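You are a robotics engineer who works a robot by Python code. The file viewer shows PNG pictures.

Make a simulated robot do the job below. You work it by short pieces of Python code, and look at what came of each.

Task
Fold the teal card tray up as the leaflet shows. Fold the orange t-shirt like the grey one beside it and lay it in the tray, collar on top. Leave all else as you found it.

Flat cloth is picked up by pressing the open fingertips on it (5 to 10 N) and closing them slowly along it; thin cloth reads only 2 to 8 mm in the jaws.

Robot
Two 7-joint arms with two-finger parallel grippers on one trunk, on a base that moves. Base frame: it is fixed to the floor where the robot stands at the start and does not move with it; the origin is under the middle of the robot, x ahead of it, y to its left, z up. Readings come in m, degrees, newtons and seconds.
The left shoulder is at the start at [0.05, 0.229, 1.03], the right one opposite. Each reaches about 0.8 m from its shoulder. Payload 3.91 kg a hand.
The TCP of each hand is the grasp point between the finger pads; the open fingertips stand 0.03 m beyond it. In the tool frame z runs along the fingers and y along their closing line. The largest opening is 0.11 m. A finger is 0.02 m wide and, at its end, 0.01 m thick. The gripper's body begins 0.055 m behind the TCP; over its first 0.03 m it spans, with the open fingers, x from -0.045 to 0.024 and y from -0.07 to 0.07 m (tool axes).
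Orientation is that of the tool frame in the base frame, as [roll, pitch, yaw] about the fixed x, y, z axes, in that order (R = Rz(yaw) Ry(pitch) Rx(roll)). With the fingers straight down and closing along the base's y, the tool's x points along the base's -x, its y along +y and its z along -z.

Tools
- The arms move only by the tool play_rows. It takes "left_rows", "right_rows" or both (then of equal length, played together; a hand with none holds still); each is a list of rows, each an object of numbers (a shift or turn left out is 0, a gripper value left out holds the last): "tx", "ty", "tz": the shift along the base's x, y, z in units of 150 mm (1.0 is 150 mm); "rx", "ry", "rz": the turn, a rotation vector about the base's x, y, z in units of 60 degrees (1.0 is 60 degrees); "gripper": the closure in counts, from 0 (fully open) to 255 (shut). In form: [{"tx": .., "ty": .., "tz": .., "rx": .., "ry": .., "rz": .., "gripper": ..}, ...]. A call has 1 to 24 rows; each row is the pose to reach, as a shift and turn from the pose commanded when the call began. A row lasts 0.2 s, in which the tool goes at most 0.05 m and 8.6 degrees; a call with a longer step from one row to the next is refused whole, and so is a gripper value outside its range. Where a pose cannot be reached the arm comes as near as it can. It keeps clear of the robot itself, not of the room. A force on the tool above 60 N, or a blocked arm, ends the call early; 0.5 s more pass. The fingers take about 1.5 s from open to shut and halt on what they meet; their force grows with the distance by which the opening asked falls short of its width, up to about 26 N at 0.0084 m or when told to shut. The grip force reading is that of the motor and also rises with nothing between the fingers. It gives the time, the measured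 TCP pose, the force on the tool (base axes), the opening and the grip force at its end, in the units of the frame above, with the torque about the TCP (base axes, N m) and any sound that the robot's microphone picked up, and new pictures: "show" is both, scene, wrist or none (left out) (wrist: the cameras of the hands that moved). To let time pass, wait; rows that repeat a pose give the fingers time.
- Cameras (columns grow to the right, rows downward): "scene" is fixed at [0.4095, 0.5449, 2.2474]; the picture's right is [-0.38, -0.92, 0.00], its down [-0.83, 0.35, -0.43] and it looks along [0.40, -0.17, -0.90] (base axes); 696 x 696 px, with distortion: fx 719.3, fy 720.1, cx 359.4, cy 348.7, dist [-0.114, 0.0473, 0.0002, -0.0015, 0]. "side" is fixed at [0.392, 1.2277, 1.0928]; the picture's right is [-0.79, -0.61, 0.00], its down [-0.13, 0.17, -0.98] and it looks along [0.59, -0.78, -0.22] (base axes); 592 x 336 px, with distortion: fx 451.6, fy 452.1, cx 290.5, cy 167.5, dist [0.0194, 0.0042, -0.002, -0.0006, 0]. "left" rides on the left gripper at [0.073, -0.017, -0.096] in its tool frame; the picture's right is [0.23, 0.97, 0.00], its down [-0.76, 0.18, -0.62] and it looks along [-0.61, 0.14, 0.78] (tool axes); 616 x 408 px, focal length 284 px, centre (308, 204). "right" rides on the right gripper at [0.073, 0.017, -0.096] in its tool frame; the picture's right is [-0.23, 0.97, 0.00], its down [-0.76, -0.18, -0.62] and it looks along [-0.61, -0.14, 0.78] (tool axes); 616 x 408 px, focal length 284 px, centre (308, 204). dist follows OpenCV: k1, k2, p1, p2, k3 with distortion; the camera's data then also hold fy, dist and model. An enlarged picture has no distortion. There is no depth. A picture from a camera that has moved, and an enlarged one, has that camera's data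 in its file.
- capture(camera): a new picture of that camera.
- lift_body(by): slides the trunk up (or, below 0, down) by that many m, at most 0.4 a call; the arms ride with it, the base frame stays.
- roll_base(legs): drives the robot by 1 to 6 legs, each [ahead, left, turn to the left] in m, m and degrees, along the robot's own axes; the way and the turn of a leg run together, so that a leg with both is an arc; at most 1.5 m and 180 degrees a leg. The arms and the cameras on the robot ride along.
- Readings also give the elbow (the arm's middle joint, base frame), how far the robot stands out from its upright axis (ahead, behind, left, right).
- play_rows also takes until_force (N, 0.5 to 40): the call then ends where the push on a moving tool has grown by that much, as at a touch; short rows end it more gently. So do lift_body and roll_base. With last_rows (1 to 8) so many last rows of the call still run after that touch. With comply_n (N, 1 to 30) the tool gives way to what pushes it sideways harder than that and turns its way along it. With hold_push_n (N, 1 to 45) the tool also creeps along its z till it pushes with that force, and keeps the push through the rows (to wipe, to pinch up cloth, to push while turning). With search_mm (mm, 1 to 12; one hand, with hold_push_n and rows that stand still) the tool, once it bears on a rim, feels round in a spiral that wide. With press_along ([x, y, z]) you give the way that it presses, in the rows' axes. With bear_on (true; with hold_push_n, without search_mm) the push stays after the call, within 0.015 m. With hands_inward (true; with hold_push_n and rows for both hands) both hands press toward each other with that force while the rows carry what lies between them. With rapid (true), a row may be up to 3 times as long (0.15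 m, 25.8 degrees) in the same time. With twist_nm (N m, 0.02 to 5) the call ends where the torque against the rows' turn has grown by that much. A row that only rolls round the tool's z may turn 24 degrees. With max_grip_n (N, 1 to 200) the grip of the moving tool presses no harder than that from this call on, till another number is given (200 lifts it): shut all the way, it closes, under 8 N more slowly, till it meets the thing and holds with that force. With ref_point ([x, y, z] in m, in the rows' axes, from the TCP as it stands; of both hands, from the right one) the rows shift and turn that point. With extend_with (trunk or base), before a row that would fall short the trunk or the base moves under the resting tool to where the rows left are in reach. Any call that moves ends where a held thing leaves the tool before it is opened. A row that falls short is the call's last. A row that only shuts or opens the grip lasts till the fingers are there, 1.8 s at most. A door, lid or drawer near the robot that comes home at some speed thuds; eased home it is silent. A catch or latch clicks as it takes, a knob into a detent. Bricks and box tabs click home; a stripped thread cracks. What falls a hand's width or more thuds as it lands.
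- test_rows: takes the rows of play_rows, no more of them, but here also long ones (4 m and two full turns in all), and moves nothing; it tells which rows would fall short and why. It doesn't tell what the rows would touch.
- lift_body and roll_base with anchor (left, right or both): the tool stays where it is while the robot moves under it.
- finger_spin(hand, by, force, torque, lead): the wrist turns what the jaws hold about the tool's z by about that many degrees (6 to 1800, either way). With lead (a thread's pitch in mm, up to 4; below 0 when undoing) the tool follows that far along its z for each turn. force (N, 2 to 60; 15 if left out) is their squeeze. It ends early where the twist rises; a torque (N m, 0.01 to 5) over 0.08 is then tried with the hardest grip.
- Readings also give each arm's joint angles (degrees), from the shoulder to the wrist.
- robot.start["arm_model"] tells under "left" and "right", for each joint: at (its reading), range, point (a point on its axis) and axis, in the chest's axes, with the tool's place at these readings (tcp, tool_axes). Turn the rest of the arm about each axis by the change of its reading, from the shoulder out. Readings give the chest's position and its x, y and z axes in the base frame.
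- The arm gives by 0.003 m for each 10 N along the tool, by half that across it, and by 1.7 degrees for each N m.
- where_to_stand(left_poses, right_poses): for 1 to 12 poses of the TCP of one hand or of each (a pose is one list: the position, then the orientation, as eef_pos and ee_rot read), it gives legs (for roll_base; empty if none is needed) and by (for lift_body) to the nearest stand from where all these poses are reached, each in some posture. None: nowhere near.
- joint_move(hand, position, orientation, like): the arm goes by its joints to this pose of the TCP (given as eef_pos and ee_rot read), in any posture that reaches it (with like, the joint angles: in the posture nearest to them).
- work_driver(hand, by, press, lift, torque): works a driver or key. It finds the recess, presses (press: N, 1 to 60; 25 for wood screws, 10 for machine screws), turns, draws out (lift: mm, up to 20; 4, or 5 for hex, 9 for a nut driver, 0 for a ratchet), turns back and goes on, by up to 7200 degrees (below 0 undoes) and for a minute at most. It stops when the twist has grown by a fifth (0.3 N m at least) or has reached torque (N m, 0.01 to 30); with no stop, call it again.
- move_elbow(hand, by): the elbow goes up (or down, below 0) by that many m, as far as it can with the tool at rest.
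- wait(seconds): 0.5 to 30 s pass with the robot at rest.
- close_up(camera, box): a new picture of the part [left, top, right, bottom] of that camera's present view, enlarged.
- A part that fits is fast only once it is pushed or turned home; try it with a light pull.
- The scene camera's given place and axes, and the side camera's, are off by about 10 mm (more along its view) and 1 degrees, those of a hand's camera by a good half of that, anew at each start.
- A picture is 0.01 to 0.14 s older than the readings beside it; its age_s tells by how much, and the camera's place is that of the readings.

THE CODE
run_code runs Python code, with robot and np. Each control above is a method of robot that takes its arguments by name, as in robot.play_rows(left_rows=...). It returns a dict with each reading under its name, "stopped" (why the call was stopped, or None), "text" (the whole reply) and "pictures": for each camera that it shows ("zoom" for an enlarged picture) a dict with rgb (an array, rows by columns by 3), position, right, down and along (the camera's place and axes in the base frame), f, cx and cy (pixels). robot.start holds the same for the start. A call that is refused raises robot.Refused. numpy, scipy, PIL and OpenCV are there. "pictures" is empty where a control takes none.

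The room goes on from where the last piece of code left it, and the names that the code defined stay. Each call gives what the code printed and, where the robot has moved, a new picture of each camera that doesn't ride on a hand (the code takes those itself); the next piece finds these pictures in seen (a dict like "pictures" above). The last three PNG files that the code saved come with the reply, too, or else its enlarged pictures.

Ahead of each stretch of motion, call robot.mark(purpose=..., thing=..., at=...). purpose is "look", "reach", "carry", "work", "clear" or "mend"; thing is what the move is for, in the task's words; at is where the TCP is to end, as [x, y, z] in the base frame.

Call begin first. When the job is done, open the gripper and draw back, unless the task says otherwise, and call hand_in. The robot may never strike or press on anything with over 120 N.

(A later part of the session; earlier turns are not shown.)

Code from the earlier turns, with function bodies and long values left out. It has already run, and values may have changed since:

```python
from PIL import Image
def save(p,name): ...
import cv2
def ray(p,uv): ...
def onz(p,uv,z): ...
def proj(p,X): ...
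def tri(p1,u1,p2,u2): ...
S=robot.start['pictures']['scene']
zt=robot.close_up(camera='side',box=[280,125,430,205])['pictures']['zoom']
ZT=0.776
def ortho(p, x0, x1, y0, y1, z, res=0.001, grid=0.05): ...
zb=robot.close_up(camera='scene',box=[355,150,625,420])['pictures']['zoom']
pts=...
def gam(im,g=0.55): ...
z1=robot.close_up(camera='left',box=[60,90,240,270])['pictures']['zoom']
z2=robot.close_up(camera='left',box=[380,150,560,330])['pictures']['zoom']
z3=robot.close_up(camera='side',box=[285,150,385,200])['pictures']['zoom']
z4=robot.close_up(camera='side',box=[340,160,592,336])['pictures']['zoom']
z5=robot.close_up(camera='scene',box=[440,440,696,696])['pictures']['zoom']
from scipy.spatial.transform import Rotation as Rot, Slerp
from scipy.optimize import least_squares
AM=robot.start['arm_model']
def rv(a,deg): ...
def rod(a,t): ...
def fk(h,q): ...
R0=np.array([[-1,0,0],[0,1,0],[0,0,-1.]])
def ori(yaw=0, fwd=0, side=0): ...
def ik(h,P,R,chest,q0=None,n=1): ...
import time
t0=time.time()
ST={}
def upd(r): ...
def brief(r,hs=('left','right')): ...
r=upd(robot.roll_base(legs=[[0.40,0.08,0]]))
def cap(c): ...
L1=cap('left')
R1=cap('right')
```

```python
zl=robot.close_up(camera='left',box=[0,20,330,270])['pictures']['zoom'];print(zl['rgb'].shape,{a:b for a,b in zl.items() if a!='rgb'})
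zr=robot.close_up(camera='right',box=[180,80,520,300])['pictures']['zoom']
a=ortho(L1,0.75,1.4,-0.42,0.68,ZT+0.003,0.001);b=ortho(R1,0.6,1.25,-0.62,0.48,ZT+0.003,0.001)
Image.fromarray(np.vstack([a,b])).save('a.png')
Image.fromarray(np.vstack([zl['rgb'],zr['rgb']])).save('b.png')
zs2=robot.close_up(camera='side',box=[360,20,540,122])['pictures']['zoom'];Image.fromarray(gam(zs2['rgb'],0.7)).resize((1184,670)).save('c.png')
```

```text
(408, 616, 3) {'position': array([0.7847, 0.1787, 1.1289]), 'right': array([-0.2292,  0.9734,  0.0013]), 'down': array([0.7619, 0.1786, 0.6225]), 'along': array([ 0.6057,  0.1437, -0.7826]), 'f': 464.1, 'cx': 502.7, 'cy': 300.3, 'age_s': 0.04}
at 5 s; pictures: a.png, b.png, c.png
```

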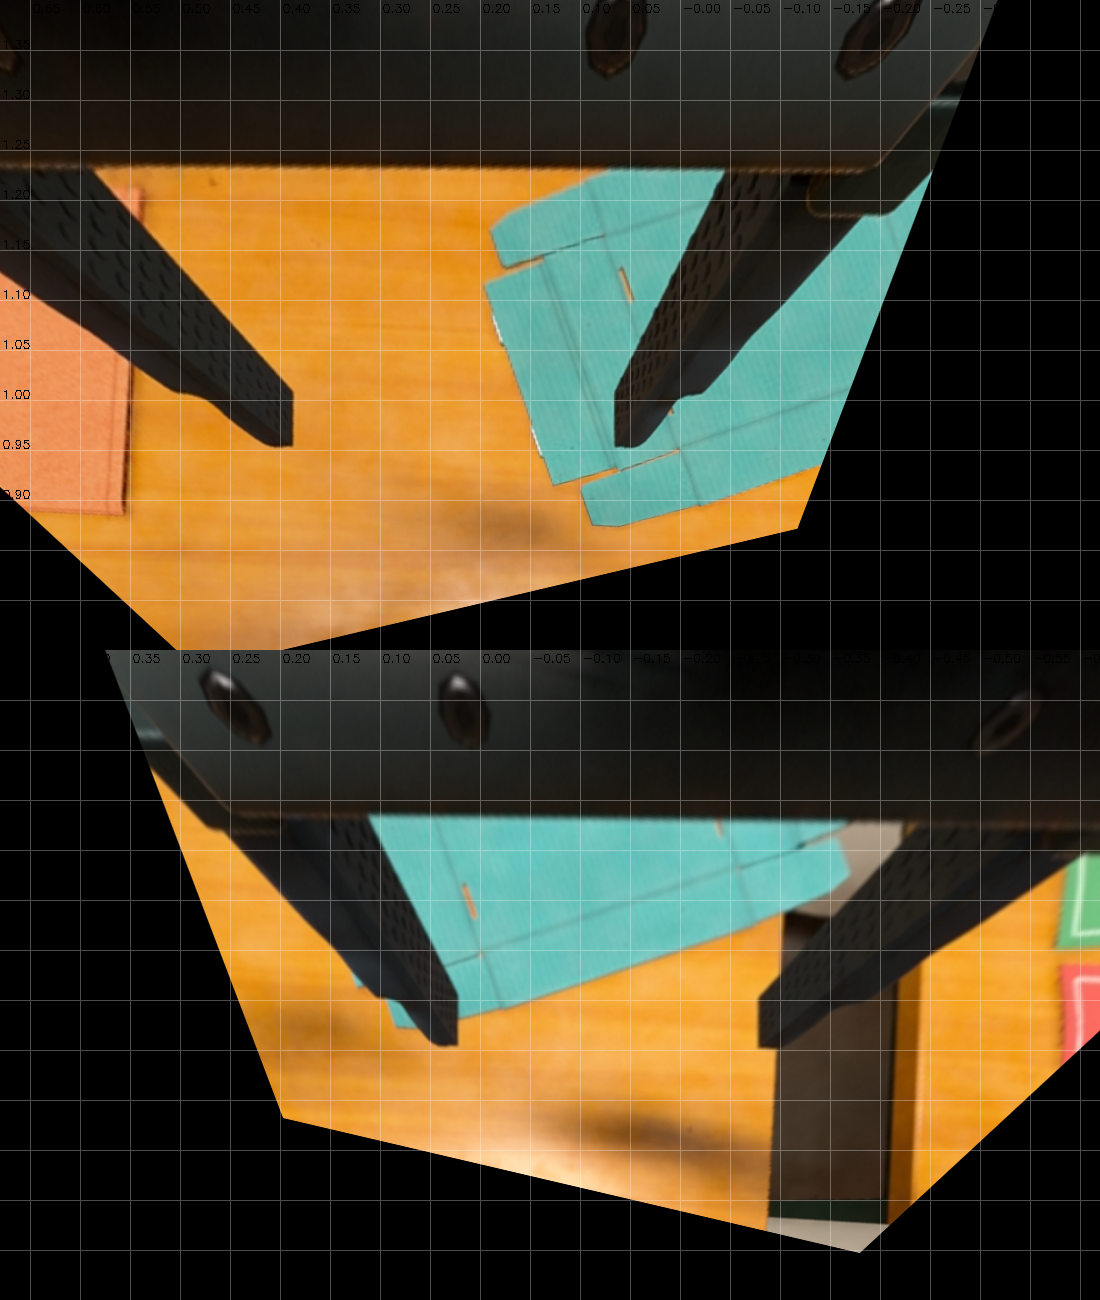

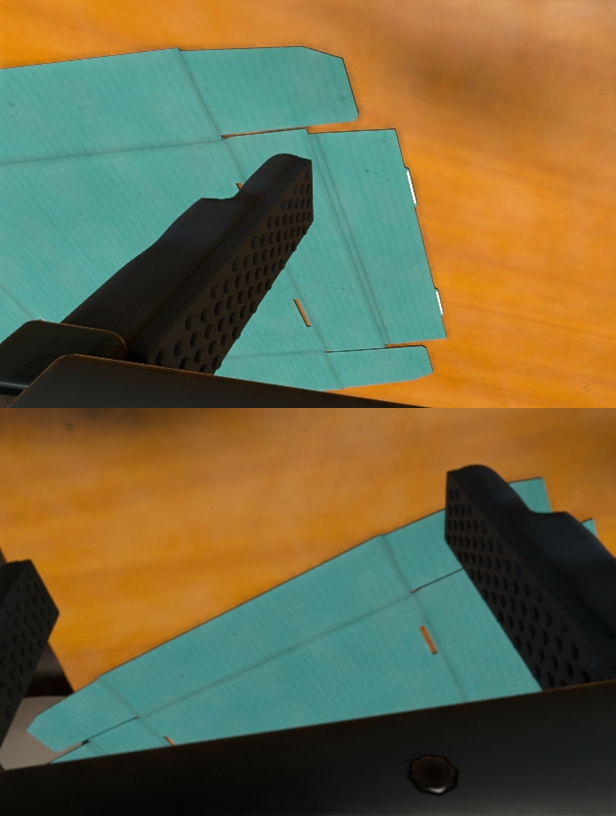

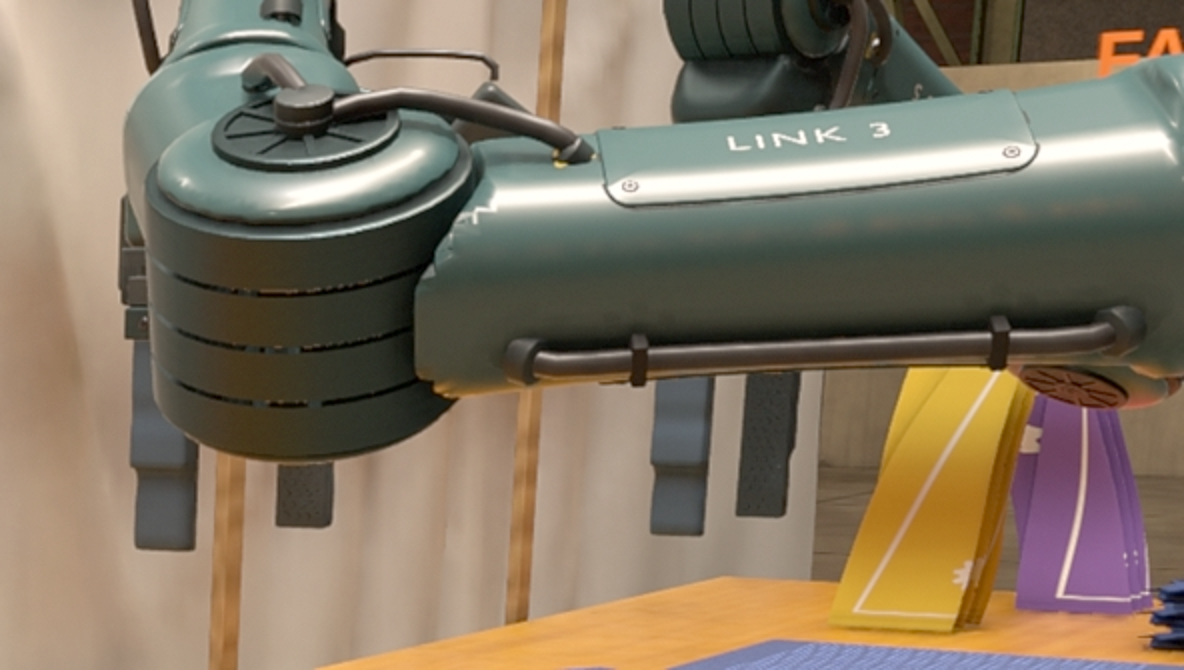

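```python
def pose(h):
    return np.array(ST[h+'_eef_pos']),Rot.from_euler('xyz',ST[h+'_ee_rot'],degrees=True).as_matrix()
def ang(Ra,Rb): return np.degrees(np.linalg.norm(Rot.from_matrix(Rb@Ra.T).as_rotvec()))
def mkrows(h,poses,base=None):
    p0,r0=base if base is not None else pose(h);out=[]
    for w in poses:
        d=(np.array(w[0])-p0)/0.15;v=np.degrees(Rot.from_matrix(w[1]@r0.T).as_rotvec())/60
        row=dict(tx=d[0],ty=d[1],tz=d[2],rx=v[0],ry=v[1],rz=v[2])
        row={k:round(float(x),5) for k,x in row.items()}
        if len(w)>2 and w[2] is not None: row['gripper']=float(np.clip(round(w[2]),0,255))
        out.append(row)
    return out
def G(w): return 255*(1-w/0.11)
from scipy.interpolate import PchipInterpolator
def path(start,wps,n=None,vmax=0.04,amax=7.5,ease=True):
    """smooth path through waypoints [(p,R,grip)], returns n poses"""
    P=[np.array(start[0])]+[np.array(w[0],float) for w in wps];Rs=[start[1]]+[w[1] for w in wps]
    seg=[max(np.linalg.norm(P[i+1]-P[i])/vmax,ang(Rs[i],Rs[i+1])/amax,1e-3) for i in range(len(wps))]
    s=np.r_[0,np.cumsum(seg)];f=PchipInterpolator(s,np.array(P)) ;sl=Slerp(s,Rot.from_matrix(Rs))
    m=n or max(1,int(np.ceil(s[-1]*(1.15 if ease else 1))))
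    while True:
        t=np.arange(1,m+1)/m
        if ease and m>3: t=t-0.55*np.sin(2*np.pi*t)/(2*np.pi)*0.5
        t=np.clip(t*s[-1],0,s[-1]);out=[]
        for x in t:
            i=min(max(np.searchsorted(s,x-1e-9)-1,0),len(wps)-1)
            out.append((f(x),sl(x).as_matrix(),wps[i][2] if len(wps[i])>2 else None))
        q=[start]+out
        if all(np.linalg.norm(q[i+1][0]-q[i][0])<0.0485 and ang(q[i][1],q[i+1][1])<8.45 for i in range(m)): return out
        m+=1
def play(L=None,R=None,test=False,quiet=False,**kw):
    if L is not None and R is not None:
        n=max(len(L),len(R));L=L+[L[-1]]*(n-len(L));R=R+[R[-1]]*(n-len(R))
    n=len(L if L is not None else R);r=None
    k=int(np.ceil(n/24));cuts=[int(round(n*i/k)) for i in range(k+1)]
    for a,b in zip(cuts[:-1],cuts[1:]):
        args={}
        if L is not None: args['left_rows']=mkrows('left',L[a:b])
        if R is not None: args['right_rows']=mkrows('right',R[a:b])
        if test: print(robot.test_rows(**args)['text']);continue
        r=upd(robot.play_rows(**args,**kw))
        if not quiet or r['stopped']: brief(r,[h for h,x in (('left',L),('right',R)) if x is not None])
        if r['stopped']: break
    return r
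def go(Lw=None,Rw=None,vmax=0.04,amax=7.5,**kw):
    L=path(pose('left'),Lw,vmax=vmax,amax=amax) if Lw else None;R=path(pose('right'),Rw,vmax=vmax,amax=amax) if Rw else None
    if L and R:
        n=max(len(L),len(R));L=path(pose('left'),Lw,n,vmax,amax);R=path(pose('right'),Rw,n,vmax,amax)
    return play(L,R,**kw)
def tcp(pt,R,off): return np.array(pt,float)-R@np.array(off,float)
Rd=ori(12,38);cpt=np.array([1.115,-0.095,0])+0.055*np.array([0.33,-0.944,0])-0.02*np.array([0.944,0.33,0])
print(cpt)
pre=tcp([cpt[0],cpt[1],0.81],Rd,[0.01,0,0.03]);print(pre)
go(Lw=[([0.90,0.24,0.97],ori(-90),0)],Rw=[([0.98,-0.13,0.92],ori(8,28),G(0.085)),(pre,Rd),(pre-[0,0,0.05],Rd)],test=True)
```

```text
[ 1.1143 -0.1535  0.    ]
[ 1.1039 -0.1557  0.8398]
every row is in reach
at 5 s; pictures: scene, side
```

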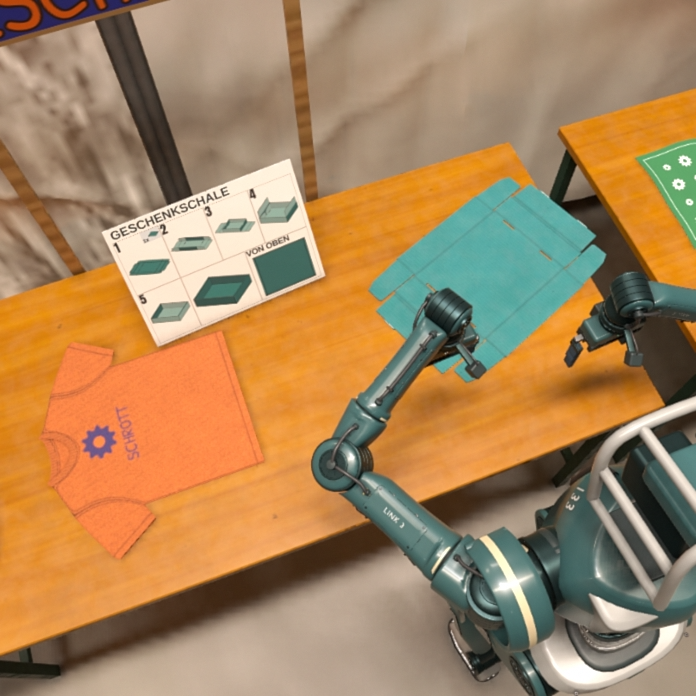

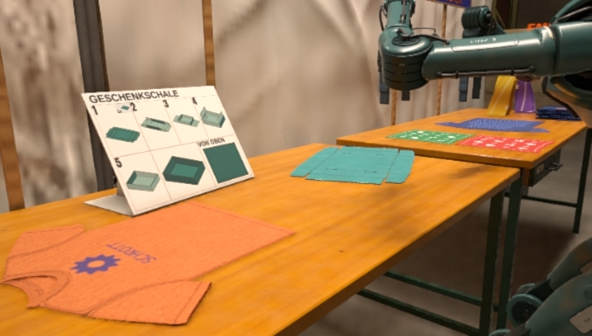

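```python
OBS=[]
def snap(tag,cams=('left','right','scene','side')):
    d={c:cap(c) for c in cams};d['tag']=tag;d['st']=dict(ST);OBS.append(d);return d
o0=snap('arrived')
robot.mark(purpose='reach',thing='teal card tray',at=[1.104,-0.156,0.805])
pre=tcp([cpt[0],cpt[1],0.80],Rd,[0.01,0,0.03])
r=go(Lw=[([0.90,0.25,0.97],ori(-90),0)],Rw=[([0.98,-0.13,0.92],ori(8,28),G(0.085)),(pre,Rd,G(0.085))])
p,Rr=pose('right')
r=play(R=[(p-[0,0,0.01*i],Rd) for i in range(1,6)],until_force=3)
p,Rr=pose('right');print('contact edge',p+Rr@np.array([0.01,0,0.03]))
o1=snap('touch')
Image.fromarray(np.vstack([o1['left']['rgb'],o1['right']['rgb']])).save('c.png')
```

```text
t 7.8 stopped: None
  left [0.9009, 0.2516, 0.97] [-179.8, 0.1, 90.1] F [-0.4, -0.4, 0.0] T [0.01, 0.01, 0.01] w 0.1098 0.2 q [87.3, 36.4, -79.0, 90.5, 88.1, -99.4, -36.2]
  right [1.1026, -0.1556, 0.8311] [-179.9, 38.2, -167.9] F [0.7, 0.3, 1.4] T [0.0, -0.01, -0.03] w 0.0848 0.0 q [69.2, 29.6, -76.2, 55.0, -117.3, 45.3, -162.8]
  > left joints allow a turn about the tool's z of: [130.0, -210.0]
  > right joints allow a turn about the tool's z of: [360.0, -10.0]
t 9.8 stopped: stopped in row 4 (right hand): the force on the tool changed by as much as was asked; the commanded pose now lies on the row's line, as far along as the tool got
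  right [1.104, -0.1559, 0.8036] [-179.9, 38.1, -168.0] F [0.0, 0.3, 0.9] T [0.03, -0.01, -0.02] w 0.0848 0.0 q [67.1, 27.7, -76.6, 51.0, -117.1, 42.0, -164.2]
  > right joints allow a turn about the tool's z of: [360.0, -10.0]
  > stopped in row 4 (right hand): the force on the tool changed by as much as was asked; the commanded pose now lies on the row's line, as far along as the tool got
contact edge [ 1.1144 -0.1537  0.7738]
at 10 s; pictures: scene, side, c.png
```

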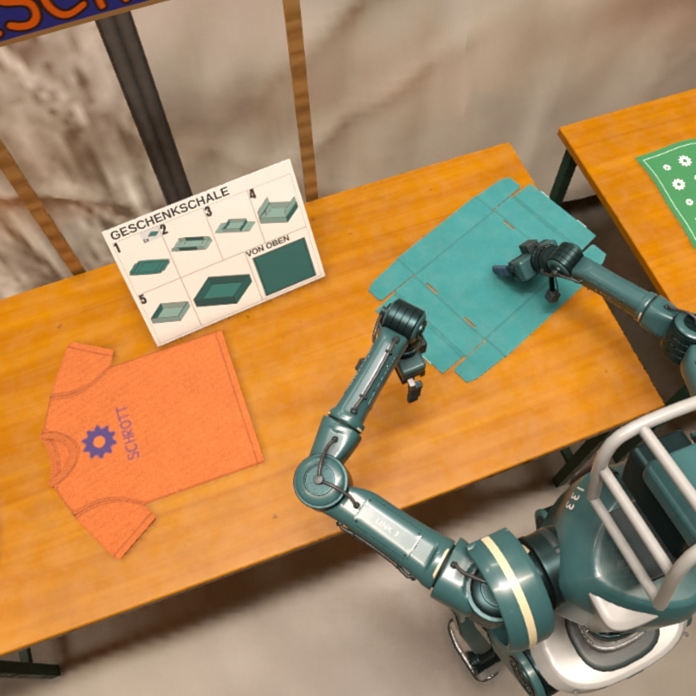

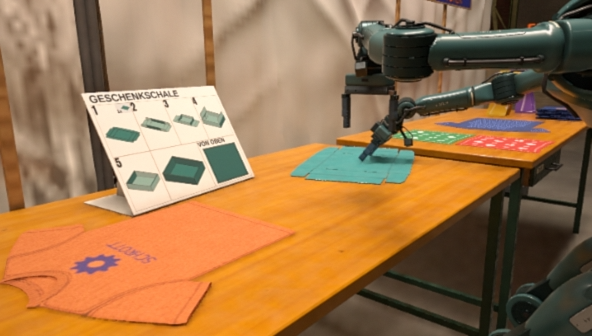

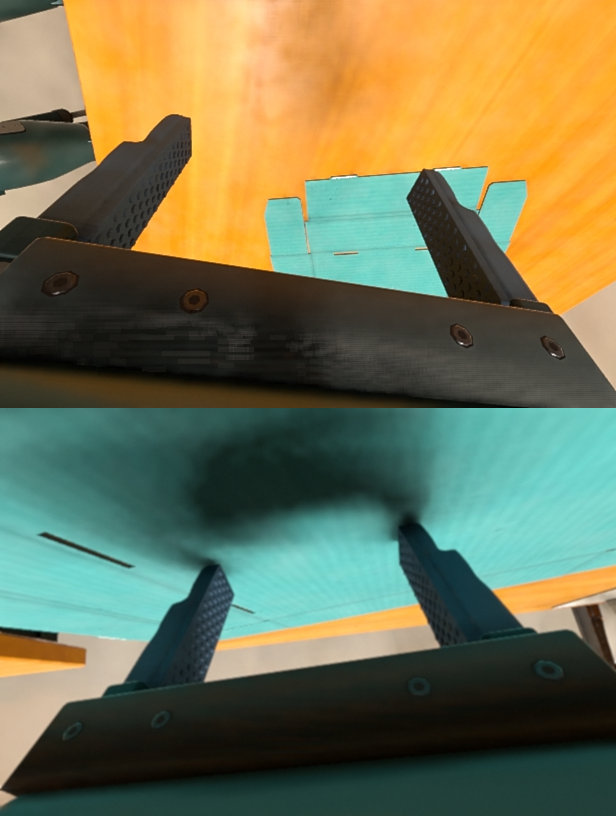

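```python
ZC=0.7745;ZT=0.772
print('edge',onz(o1['left'],[(65,0),(100,186)],ZT))
print('left0 b4,b1,e2,e1,w2a',onz(zl,[(222,137),(326,352),(396,129),(446,338),(178,48)],ZC))
print('right0 b4,b3,w2a',onz(zr,[(412,185),(136,309),(382,126)],ZC))
print('left1 e2,e1',onz(o1['left'],[(305,181),(487,167)],ZC))
print('scene', onz(zb,[pts[k] for k in('b4','b1','e2','e1','wall2a','b3')],ZC))
```

```text
edge [[0.685  0.2611 0.772 ]
 [0.6733 0.0622 0.772 ]]
left0 b4,b1,e2,e1,w2a [[ 0.9531 -0.0009  0.7745]
 [ 1.1709  0.0759  0.7745]
 [ 0.9167  0.1276  0.7745]
 [ 1.1214  0.1977  0.7745]
 [ 0.8958 -0.0217  0.7745]]
right0 b4,b3,w2a [[ 0.9521  0.0001  0.7745]
 [ 1.0375 -0.2613  0.7745]
 [ 0.8944 -0.0204  0.7745]]
left1 e2,e1 [[0.9223 0.1318 0.7745]
 [1.1271 0.2018 0.7745]]
scene [[ 0.9727 -0.003   0.7745]
 [ 1.1923  0.0779  0.7745]
 [ 0.9339  0.1261  0.7745]
 [ 1.1378  0.2004  0.7745]
 [ 0.9156 -0.0253  0.7745]
 [ 1.071  -0.2697  0.7745]]
at 10 s; pictures: none, as the robot has not moved
```

```python
robot.mark(purpose='carry',thing='teal card tray',at=[0.811,0.023,0.804])
p,Rr=pose('right');e0=p+Rr@np.array([0.01,0,0.03]);e1=np.array([0.801,0.0245,e0[2]])
N=22;rows=[]
for i in range(1,N+1):
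    s=i/N;s=s-0.7*np.sin(2*np.pi*s)/(2*np.pi)
    Ri=ori(12-22*s,38*(1-s)+0.0);rows.append((tcp(e0+(e1-e0)*s,Ri,[0.01,0,0.03]),Ri))
play(R=rows,test=True)
r=play(R=rows,hold_push_n=5,press_along=[0,0,-1])
o2=snap('dragged')
Image.fromarray(np.vstack([o2['left']['rgb'],o2['right']['rgb']])).save('c.png')
```

```text
every row is in reach
t 14.6 stopped: None
  right [0.8116, 0.0217, 0.8033] [-180.0, 0.1, 170.1] F [1.9, -0.8, 4.7] T [-0.18, 0.01, 0.05] w 0.0849 0.5 q [63.6, 25.0, -81.4, 100.7, -114.1, 91.3, -96.5]
  > right joints allow a turn about the tool's z of: [280.0, -80.0]
at 15 s; pictures: scene, side, c.png
```

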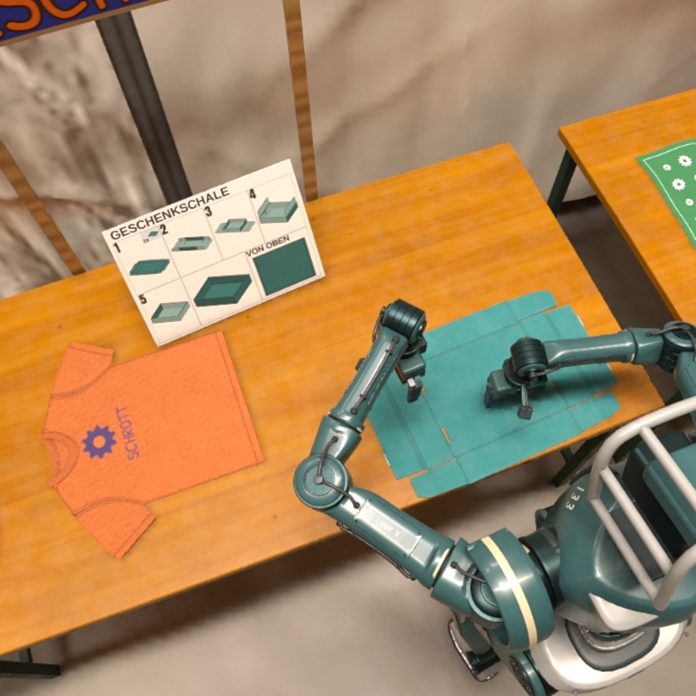

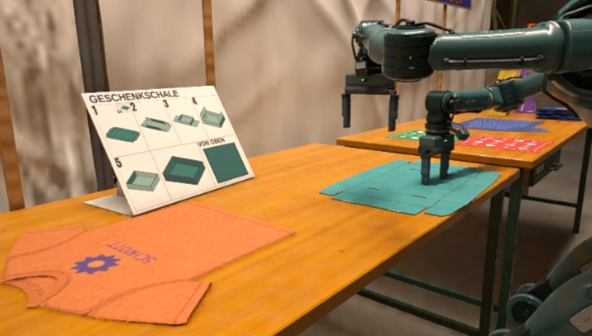

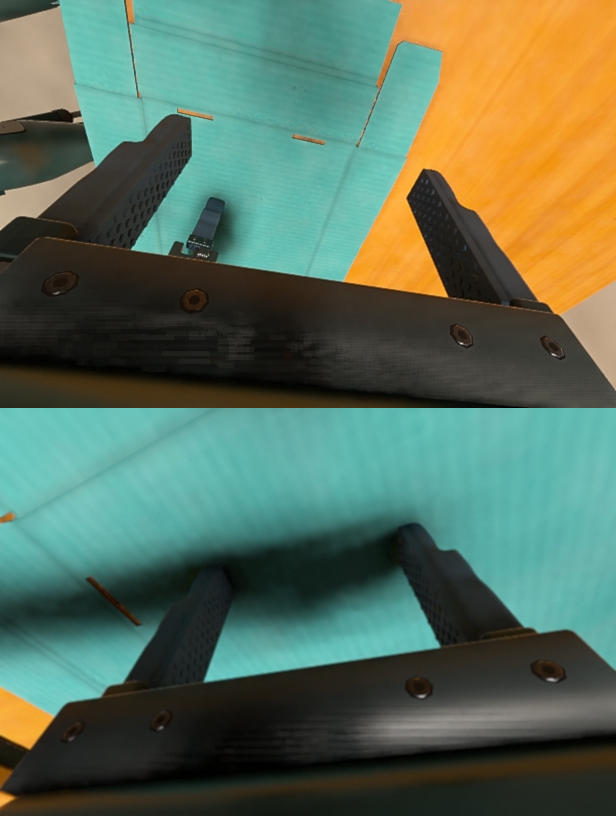

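```python
def cu(c,box): return robot.close_up(camera=c,box=list(box))['pictures']['zoom']
for h,o in(('left',o0),('right',o0),('right',o2)):
    st=o['st'];p=np.array(st[h+'_eef_pos']);R=Rot.from_euler('xyz',st[h+'_ee_rot'],degrees=True).as_matrix();w=st[h+'_grip_width']/2
    print(h,proj(o[h],[p+R@np.array([sx*0.01,sy*w,0.03]) for sy in(-1,1) for sx in(1,-1)]).round(1).tolist())
zS2=cu('scene',[350,260,630,540]);save(zS2,'a.png')
zD2=cu('side',[310,130,520,249]);Image.fromarray(zD2['rgb']).resize((1184,670)).save('b.png')
Image.fromarray(np.vstack([cv2.resize(gam(o2['left']['rgb'][:260],0.7),None,fx=2,fy=2,interpolation=cv2.INTER_CUBIC),cv2.resize(gam(o0['right']['rgb'][:300],0.7),None,fx=2,fy=2,interpolation=cv2.INTER_CUBIC)])).save('c.png')
```

```text
left [[194.2, 124.9], [194.7, 161.6], [412.1, 171.1], [396.0, 200.6]]
right [[200.0, 168.9], [216.5, 199.0], [421.3, 121.6], [420.7, 159.1]]
right [[221.4, 164.7], [236.3, 195.2], [389.9, 129.2], [391.8, 165.2]]
at 15 s; pictures: a.png, b.png, c.png
```

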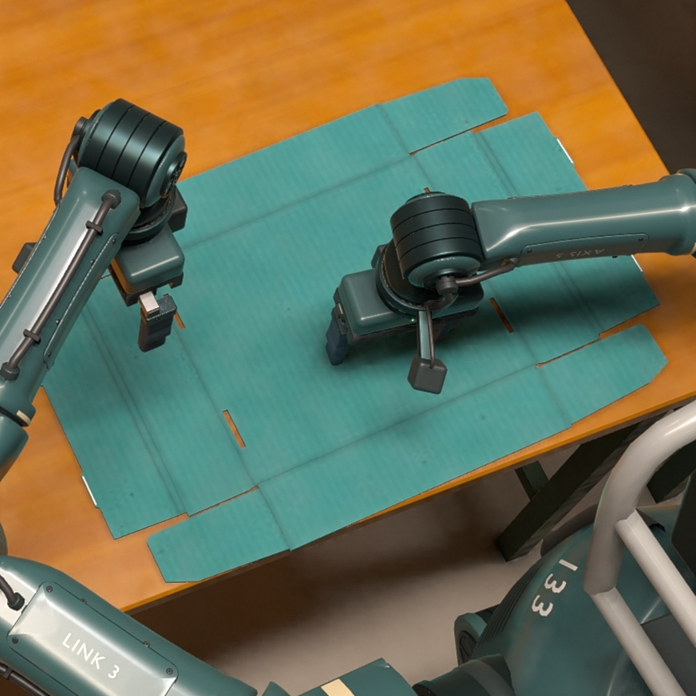

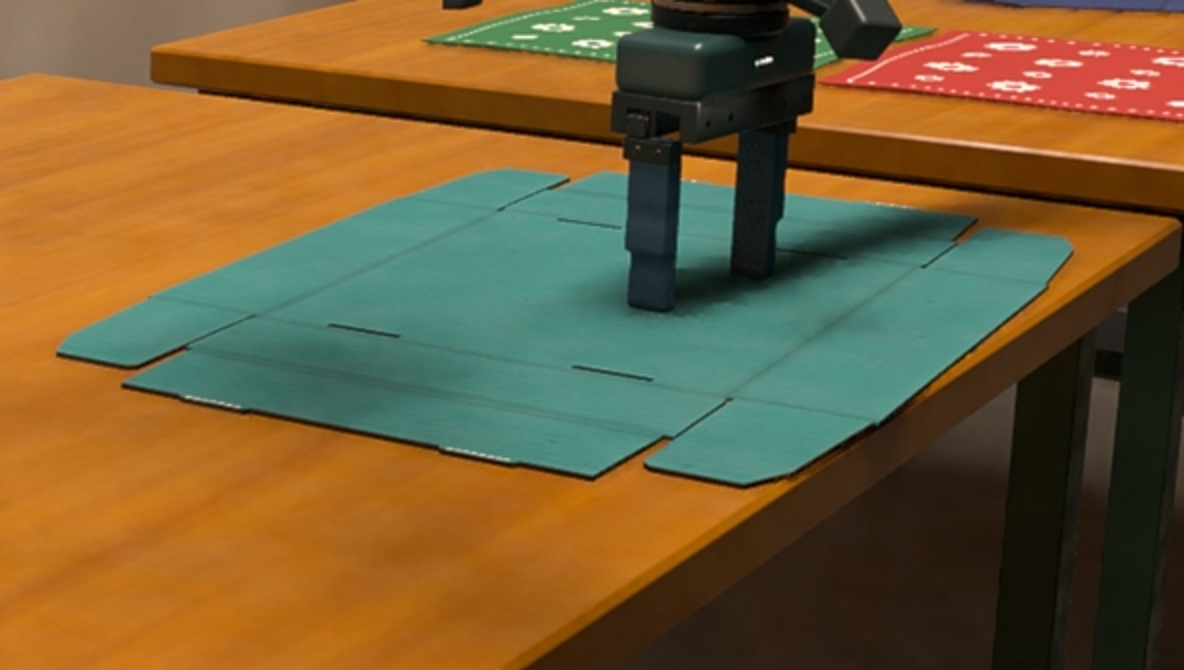

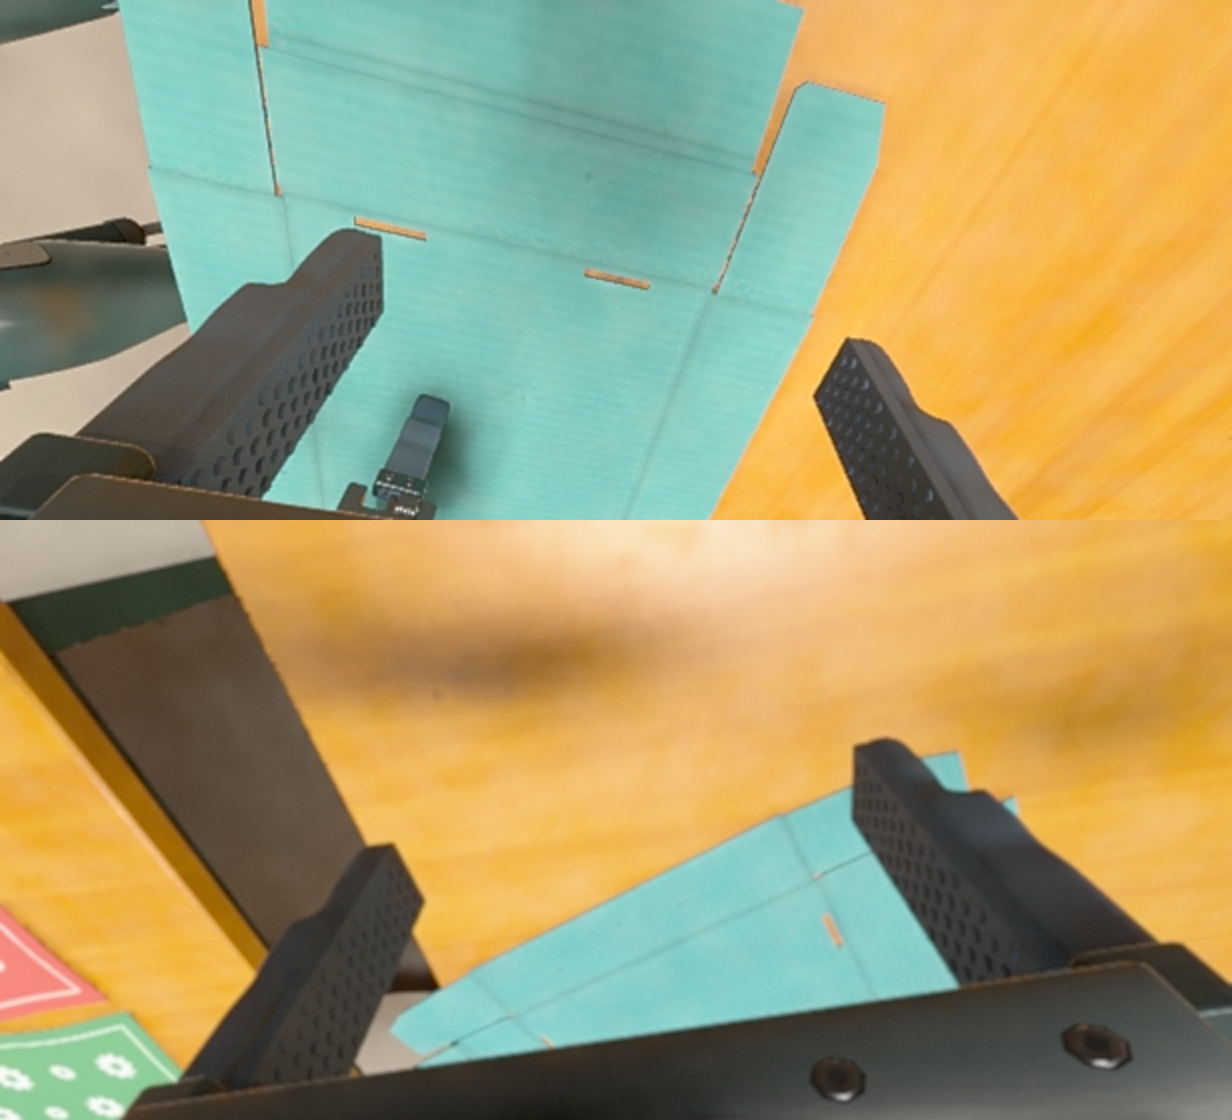

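```python
def stp(st,h): return np.array(st[h+'_eef_pos']),Rot.from_euler('xyz',st[h+'_ee_rot'],degrees=True).as_matrix()
CAL={c:np.zeros(6) for c in('scene','side','left','right')}
def fixcam(p,c,x=None):
    x=CAL[c] if x is None else x
    A=np.c_[p['right'],p['down'],p['along']];U,_,Vt=np.linalg.svd(A);A=U@Vt
    q=dict(p);q['position']=np.array(p['position'])+A@x[:3];B=A@Rot.from_rotvec(x[3:]).as_matrix()
    q['right'],q['down'],q['along']=B.T;return q
def mp(k,g):
    a,b,sa,so,si,wa,wb,ea,eb=g
    return {'b1':(-a,b),'b2':(a,b),'b3':(a,-b),'b4':(-a,-b),'s1':(-sa,so),'s2':(-sa,si),'s3':(-sa,-si),'s4':(-sa,-so),'s5':(sa,so),'s6':(sa,si),'s7':(sa,-si),'s8':(sa,-so),'wall1a':(-wa,wb),'wall1b':(wa,wb),'wall2a':(-wa,-wb),'wall2b':(wa,-wb),'e1':(-ea,eb),'e2':(-ea,-eb),'e3':(ea,eb),'e4':(ea,-eb)}[k]
def B2W(bp,u,v,z=0):
    t=np.radians(bp[2]);return np.array([bp[0]+v*np.cos(t)+u*np.sin(t),bp[1]+v*np.sin(t)-u*np.cos(t),ZC+z])
def half(d): return {k:((v[0]+.5)/2-.5,(v[1]+.5)/2-.5) for k,v in d.items()}
keys=['b1','b2','b3','b4','wall1a','wall1b','wall2a','wall2b','e1','e2','e3','e4']+['s%d'%i for i in range(1,9)]
OB=[('scene',zb,0,{k:pts[k] for k in keys},1.5),
('side',zt,0,dict(b1=(135,182),b3=(463,131),b4=(426,200),e1=(99,222),e2=(397,243),s1=(183,183),s2=(227,185),s3=(333,192),s4=(381,194),s5=(250,121),s6=(289,122),s7=(380,127),s8=(421,129),e3=(243,93),e4=(467,103)),1.5),
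('left',zl,0,dict(b4=(222,137),b1=(326,352),e2=(396,129),e1=(446,338),wall2a=(178,48),s1=(309,326),s2=(296,299)),1.5),
('right',zr,0,dict(b4=(412,185),b3=(136,309),wall2a=(382,126),s4=(423,219),s3=(435,245)),2),
('left',o1['left'],0,dict(e2=(305,181),e1=(487,167),s4=(333,253),s3=(358,252)),1.5),
('right',o1['right'],0,dict(s7=(132,158),s8=(40,126)),3),
('scene',zS2,1,dict(b4=(258,487),b3=(538,365),b2=(412,155),wall2a=(291,549),wall2b=(571,426),wall1b=(380,104),e2=(114,538),e3=(537,112),e4=(660,305),s3=(226,411),s4=(243,446),s7=(493,299),s8=(511,332)),1.5),
('side',zD2,1,half(dict(b1=(255,316),b4=(731,399),b2=(498,210),b3=(923,267),e1=(122,382),e2=(594,474),s1=(329,324),s2=(399,336),s3=(573,366),s4=(653,379),s5=(557,219),e4=(977,217),wall2a=(877,422),wall2b=(1048,285),wall1a=(149,296))),1.2),
('left',o2['left'],1,half(dict(b4=(279,194),b1=(715,292),wall2a=(149,167),wall1a=(812,315),s4=(355,221),s3=(426,237),s2=(585,273),s1=(649,286),e1=(803,9))),1.2),
('right',o2['right'],1,dict(b3=(14,108),s8=(88,170),s7=(139,216)),3)]
def tip(o,h,sy,dx=0,dy=0.005,dz=0.03):
    p,R=stp(o['st'],h);return p+R@np.array([dx,sy*(o['st'][h+'_grip_width']/2+dy),dz])
FO=[('side',zs2,tip(o0,'left',1,0,0.007),(82,274)),('side',zs2,tip(o0,'left',-1,0,0.003),(152,263)),('side',zs2,tip(o0,'right',1,0,0.007),(338,267)),('side',zs2,tip(o0,'right',-1,0,0.003),(380,258)),
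('side',zD2,tip(o2,'right',1,0,0.007),(325,155)),('side',zD2,tip(o2,'right',-1,0,0.003),(376,138.5)),('left',o2['left'],tip(o2,'right',1,0,0.009),(216,198))]
FC=[('left',o2,[(-1,1,(190,118)),(-1,-1,(191.5,155.5)),(1,1,(424,169)),(1,-1,(407,199))]),('right',o0,[(-1,1,(195,162)),(-1,-1,(212,191)),(1,1,(427,113.5)),(1,-1,(426.5,148.5))])]
cams=['scene','side','left','right']
def res(x):
    C={c:x[6*i:6*i+6] for i,c in enumerate(cams)};bp=[x[24:27],x[27:30]];g=x[30:39];fg=x[39:42];out=[]
    for c,p,i,d,s in OB:
        q=fixcam(p,c,C[c]);out.append(((proj(q,[B2W(bp[i],*mp(k,g)) for k in d])-np.array(list(d.values())))/s).ravel())
    for c,p,X,uv in FO: out.append(((proj(fixcam(p,c,C[c]),X)-uv)/2).ravel())
    for c,o,l in FC:
        out.append(((proj(fixcam(o[c],c,C[c]),[tip(o,c,sy,sx*fg[0],fg[1],fg[2]) for sy,sx,_ in l])-np.array([u for _,_,u in l]))/1.5).ravel())
    for c in cams:
        s=1 if c in('scene','side') else 0.5
        out.append(C[c][:3]/(0.008*s));out.append(C[c][3:]/(np.radians(0.8)*s))
    out.append((fg-[0.01,0.001,0.03])/0.002)
    return np.concatenate(out)
x0=np.r_[np.zeros(24),1.109,-0.096,19,0.83,0.08,-3,0.142,0.1165,0.1365,0.079,0.044,0.139,0.1775,0.2745,0.108,0.01,0.001,0.03]
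sol=least_squares(res,x0,x_scale=np.r_[np.full(24,0.01),.01,.01,1,.01,.01,1,np.full(12,0.01)],loss='soft_l1');x=sol.x
print(sol.cost,len(sol.fun),np.abs(sol.fun).max())
for i,c in enumerate(cams): CAL[c]=x[6*i:6*i+6];print(c,CAL[c][:3],np.degrees(CAL[c][3:]))
print(x[24:27],x[27:30],x[30:39],x[39:]);BP=x[27:30].copy();GEO=x[30:39].copy()
print('edge',onz(fixcam(S,'scene'),[(664,406),(0,645),(330,533),(510,143)],ZT),onz(fixcam(o1['left'],'left'),[(65,0),(100,186)],ZT))
```

```text
28.932271436364722 243 3.8054840360522157
scene [-0.0005 -0.0003  0.0194] [-0.271   0.2371  0.9794]
side [-0.0014 -0.0028  0.0007] [-0.1974  0.0631  0.5956]
left [0.003  0.0004 0.0043] [-0.4474 -0.4294 -0.192 ]
right [-0.0003  0.0036  0.0018] [-0.342   0.2045 -0.2113]
[ 1.1127 -0.0927 19.1005] [ 0.8537  0.0488 -0.1127] [0.139  0.1152 0.1339 0.0784 0.0426 0.1373 0.1754 0.2705 0.1075] [0.0094 0.0015 0.0288]
edge [[ 0.6561 -0.2887  0.772 ]
 [ 0.7488  1.1654  0.772 ]
 [ 0.7007  0.489   0.772 ]
 [ 1.4437 -0.3323  0.772 ]] [[0.6876 0.2568 0.772 ]
 [0.6741 0.0571 0.772 ]]
at 15 s; pictures: none, as the robot has not moved
```

```python
def capc(c): return fixcam(cap(c),c)
def cuc(c,box): return fixcam(cu(c,box),c)
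robot.mark(purpose='carry',thing='teal card tray',at=[0.781,0.022,0.803])
p,Rr=pose('right');Rh=ori(-10)
rows=[(p+np.array([-0.03*s,0,0]),Rh) for s in (0.0,0.2,0.5,0.8,1,1)]
r=play(R=rows,hold_push_n=7)
robot.mark(purpose='work',thing='teal card tray (hold its floor down)',at=[0.781,0.022,0.803])
p,Rr=pose('right')
r=play(R=[(p,Rr)]*3,hold_push_n=20,bear_on=True)
def outline(bp,fold=None):
    """panels as 3D polygons; fold: dict of angles"""
    f=dict(N=0,F=0,NL=0,NR=0,FL=0,FR=0,L=0,R=0,L1=0,L2=0,R1=0,R2=0);f.update(fold or {})
    a,b=GEO[0],GEO[1];H=GEO[6]-b;P=[[(-a,-b,0),(a,-b,0),(a,b,0),(-a,b,0)]]
    for w,sv in(('N',-1),('F',1)):
        t=np.radians(f[w]);d=np.array([0,sv*np.cos(t),np.sin(t)]);n=np.array([0,-sv*np.sin(t),np.cos(t)]);o=np.array([0,sv*b,0]);U=np.array([1.,0,0]);wa=GEO[5]
        P.append([o-wa*U,o+wa*U,o+wa*U+H*d,o-wa*U+H*d])
        for e,su in(('L',-1),('R',1)):
            s=np.radians(f[w+e]);g=su*U*np.cos(s)+n*np.sin(s);q=o+su*wa*U
            P.append([q+0.002*d,q+0.105*g+0.002*d,q+0.109*g+0.006*d,q+0.109*g+0.041*d,q+0.087*g+0.053*d,q+0.059*d])
    for e,su in(('L',-1),('R',1)):
        q=np.array([su*a,0,0]);t=0;V=np.array([0,1.,0])
        for k,l,hw in(('',0.0625,0.114),('1',0.007,0.114),('2',0.062,0.1075)):
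            t+=np.radians(f[e+k]);q2=q+l*np.array([su*np.cos(t),0,np.sin(t)]);P.append([q-hw*V,q+hw*V,q2+hw*V,q2-hw*V]);q=q2
    for su in(-1,1):
        for sv in(-1,1): P.append([(su*GEO[2],sv*GEO[3],0),(su*GEO[2],sv*GEO[4],0)])
    return [np.array([B2W(bp,*x) for x in poly]) for poly in P]
def overlay(p,polys,k=1,g=0.8,col=(255,0,255)):
    im=cv2.resize(gam(p['rgb'],g),None,fx=k,fy=k,interpolation=cv2.INTER_CUBIC)
    for poly in polys:
        for A,B in zip(poly,np.roll(poly,-1,0)):
            X=A+(B-A)*np.linspace(0,1,25)[:,None];ok=(X-p['position'])@p['along']>0.02
            for u in proj(p,X)[ok]:
                u=(u+.5)*k-.5
                if abs(u).max()<5000: cv2.circle(im,(int(round(u[0])),int(round(u[1]))),1,col,-1)
    return im
BP=BP+[-0.03,0,0]
Image.fromarray(overlay(cuc('scene',[350,260,630,540]),outline(BP),1.5)).save('a.png')
Image.fromarray(overlay(capc('left'),outline(BP),2)).save('b.png')
```

```text
t 16.3 stopped: None
  right [0.7816, 0.0223, 0.8018] [180.0, -0.1, 169.6] F [2.7, 1.4, 5.8] T [-0.12, -0.07, 0.0] w 0.0848 0.0 q [62.3, 26.3, -82.2, 106.9, -115.0, 92.3, -91.2]
  > right joints allow a turn about the tool's z of: [280.0, -80.0]
t 17.0 stopped: None
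  right [0.7815, 0.0223, 0.8017] [180.0, 0.0, 169.6] F [1.4, -0.7, 18.6] T [-0.19, -0.01, -0.02] w 0.0848 0.1 q [62.2, 26.3, -82.3, 106.8, -115.1, 92.2, -91.3]
  > right joints allow a turn about the tool's z of: [280.0, -80.0]
at 17 s; pictures: scene, side, a.png, b.png
```

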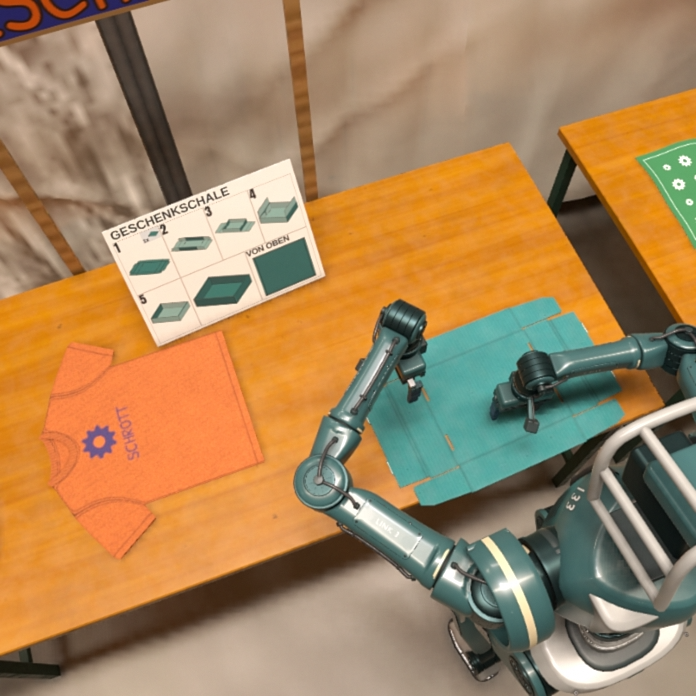

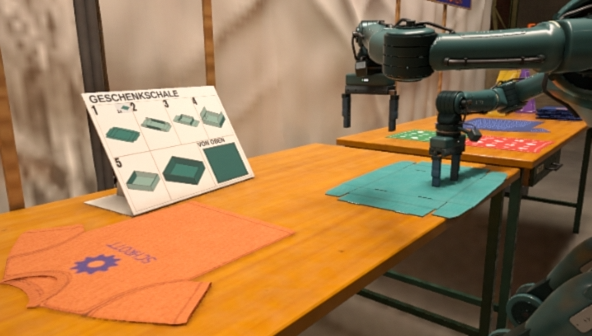

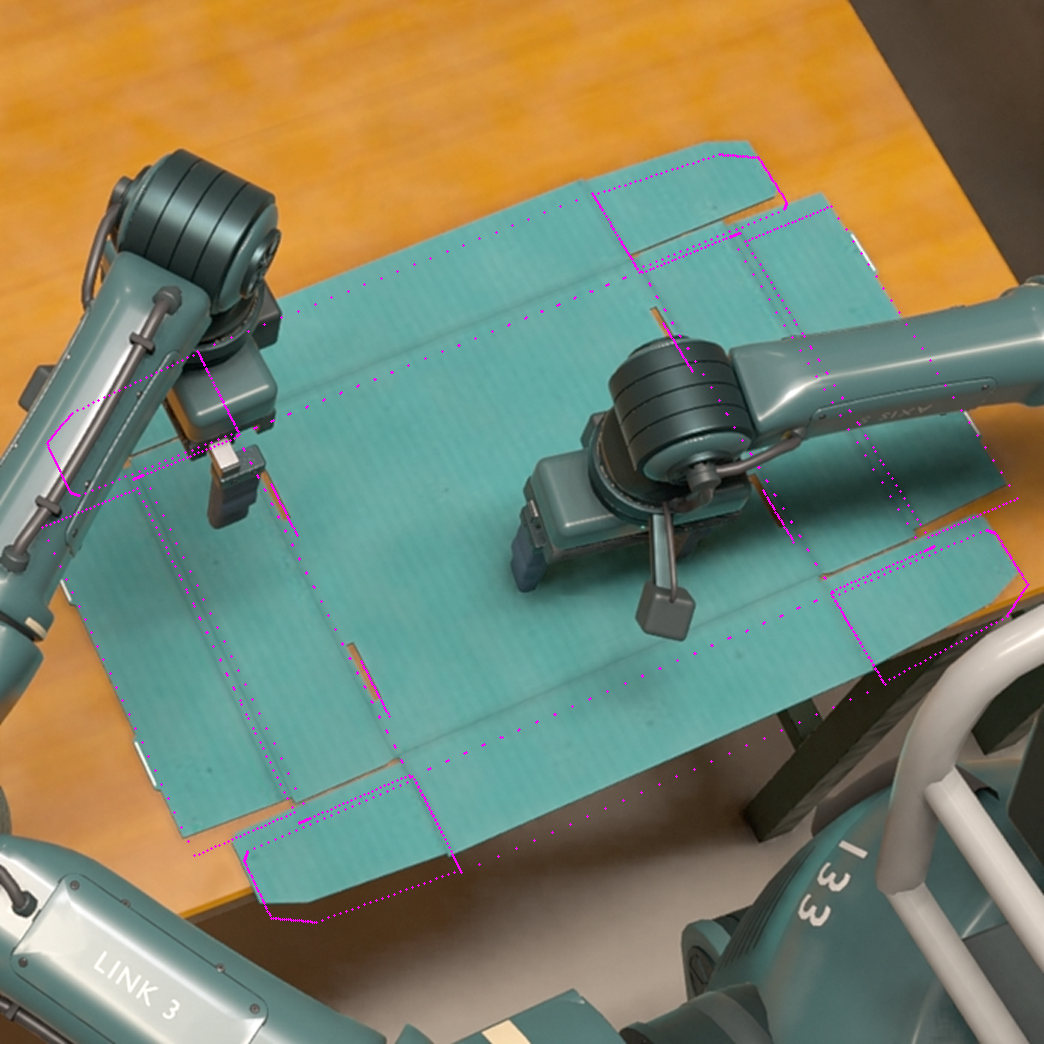

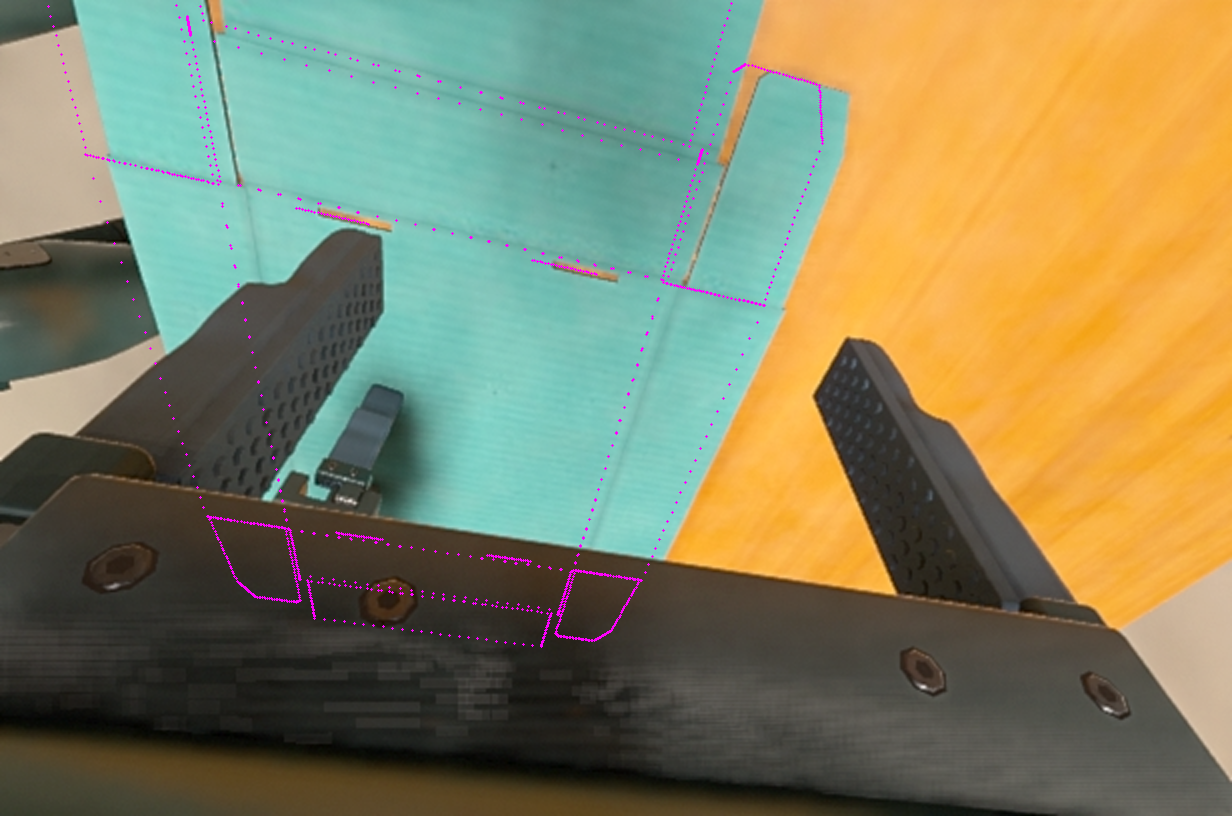

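```python
def fitbp(obs,bp0):
    f=lambda x: np.concatenate([(proj(p,[B2W(x,*mp(k,GEO)) for k in d])-np.array(list(d.values()))).ravel() for p,d in obs])
    o=least_squares(f,bp0,x_scale=[.01,.01,1]);print('bp',o.x,'rms',np.sqrt(np.mean(o.fun**2)));return o.x
BP=fitbp([(capc('left'),half(dict(b4=(238,183),b1=(685,285),s4=(318,212),s3=(391,227),s2=(553,265),s1=(618,278),wall1a=(784,309),wall2a=(107,156))))],BP)
ZC=0.7735;ZT=0.7712
def padpose(u,v,z,R,sy,w=0.1098,dx=0):
    """TCP pose that puts the tip edge of finger sy's pad at box point (u,v,z over table)"""
    P=B2W(BP,u,v);P[2]=ZT+z;return (tcp(P,R,[dx,sy*w/2,0.03]),R)
RF=ori(-90+BP[2],0,-4);UW=-0.108
pre=padpose(UW,0.1754+0.009,0.012,RF,1);print(pre[0])
go(Lw=[(pre[0]+[-0.01,0.02,0.05],RF),pre,(pre[0]-[0,0,0.015],RF)],test=True)
# whole lift, for reach only
go(Lw=[pre,padpose(UW,0.15,0.047,RF,1),padpose(UW,0.085,0.04,RF,1)],test=True)
```

```text
bp [ 0.8341  0.0494 -0.4412] rms 0.6538503421221918
[0.9667 0.1564 0.817 ]
every row is in reach
every row is in reach
at 17 s; pictures: scene, side
```

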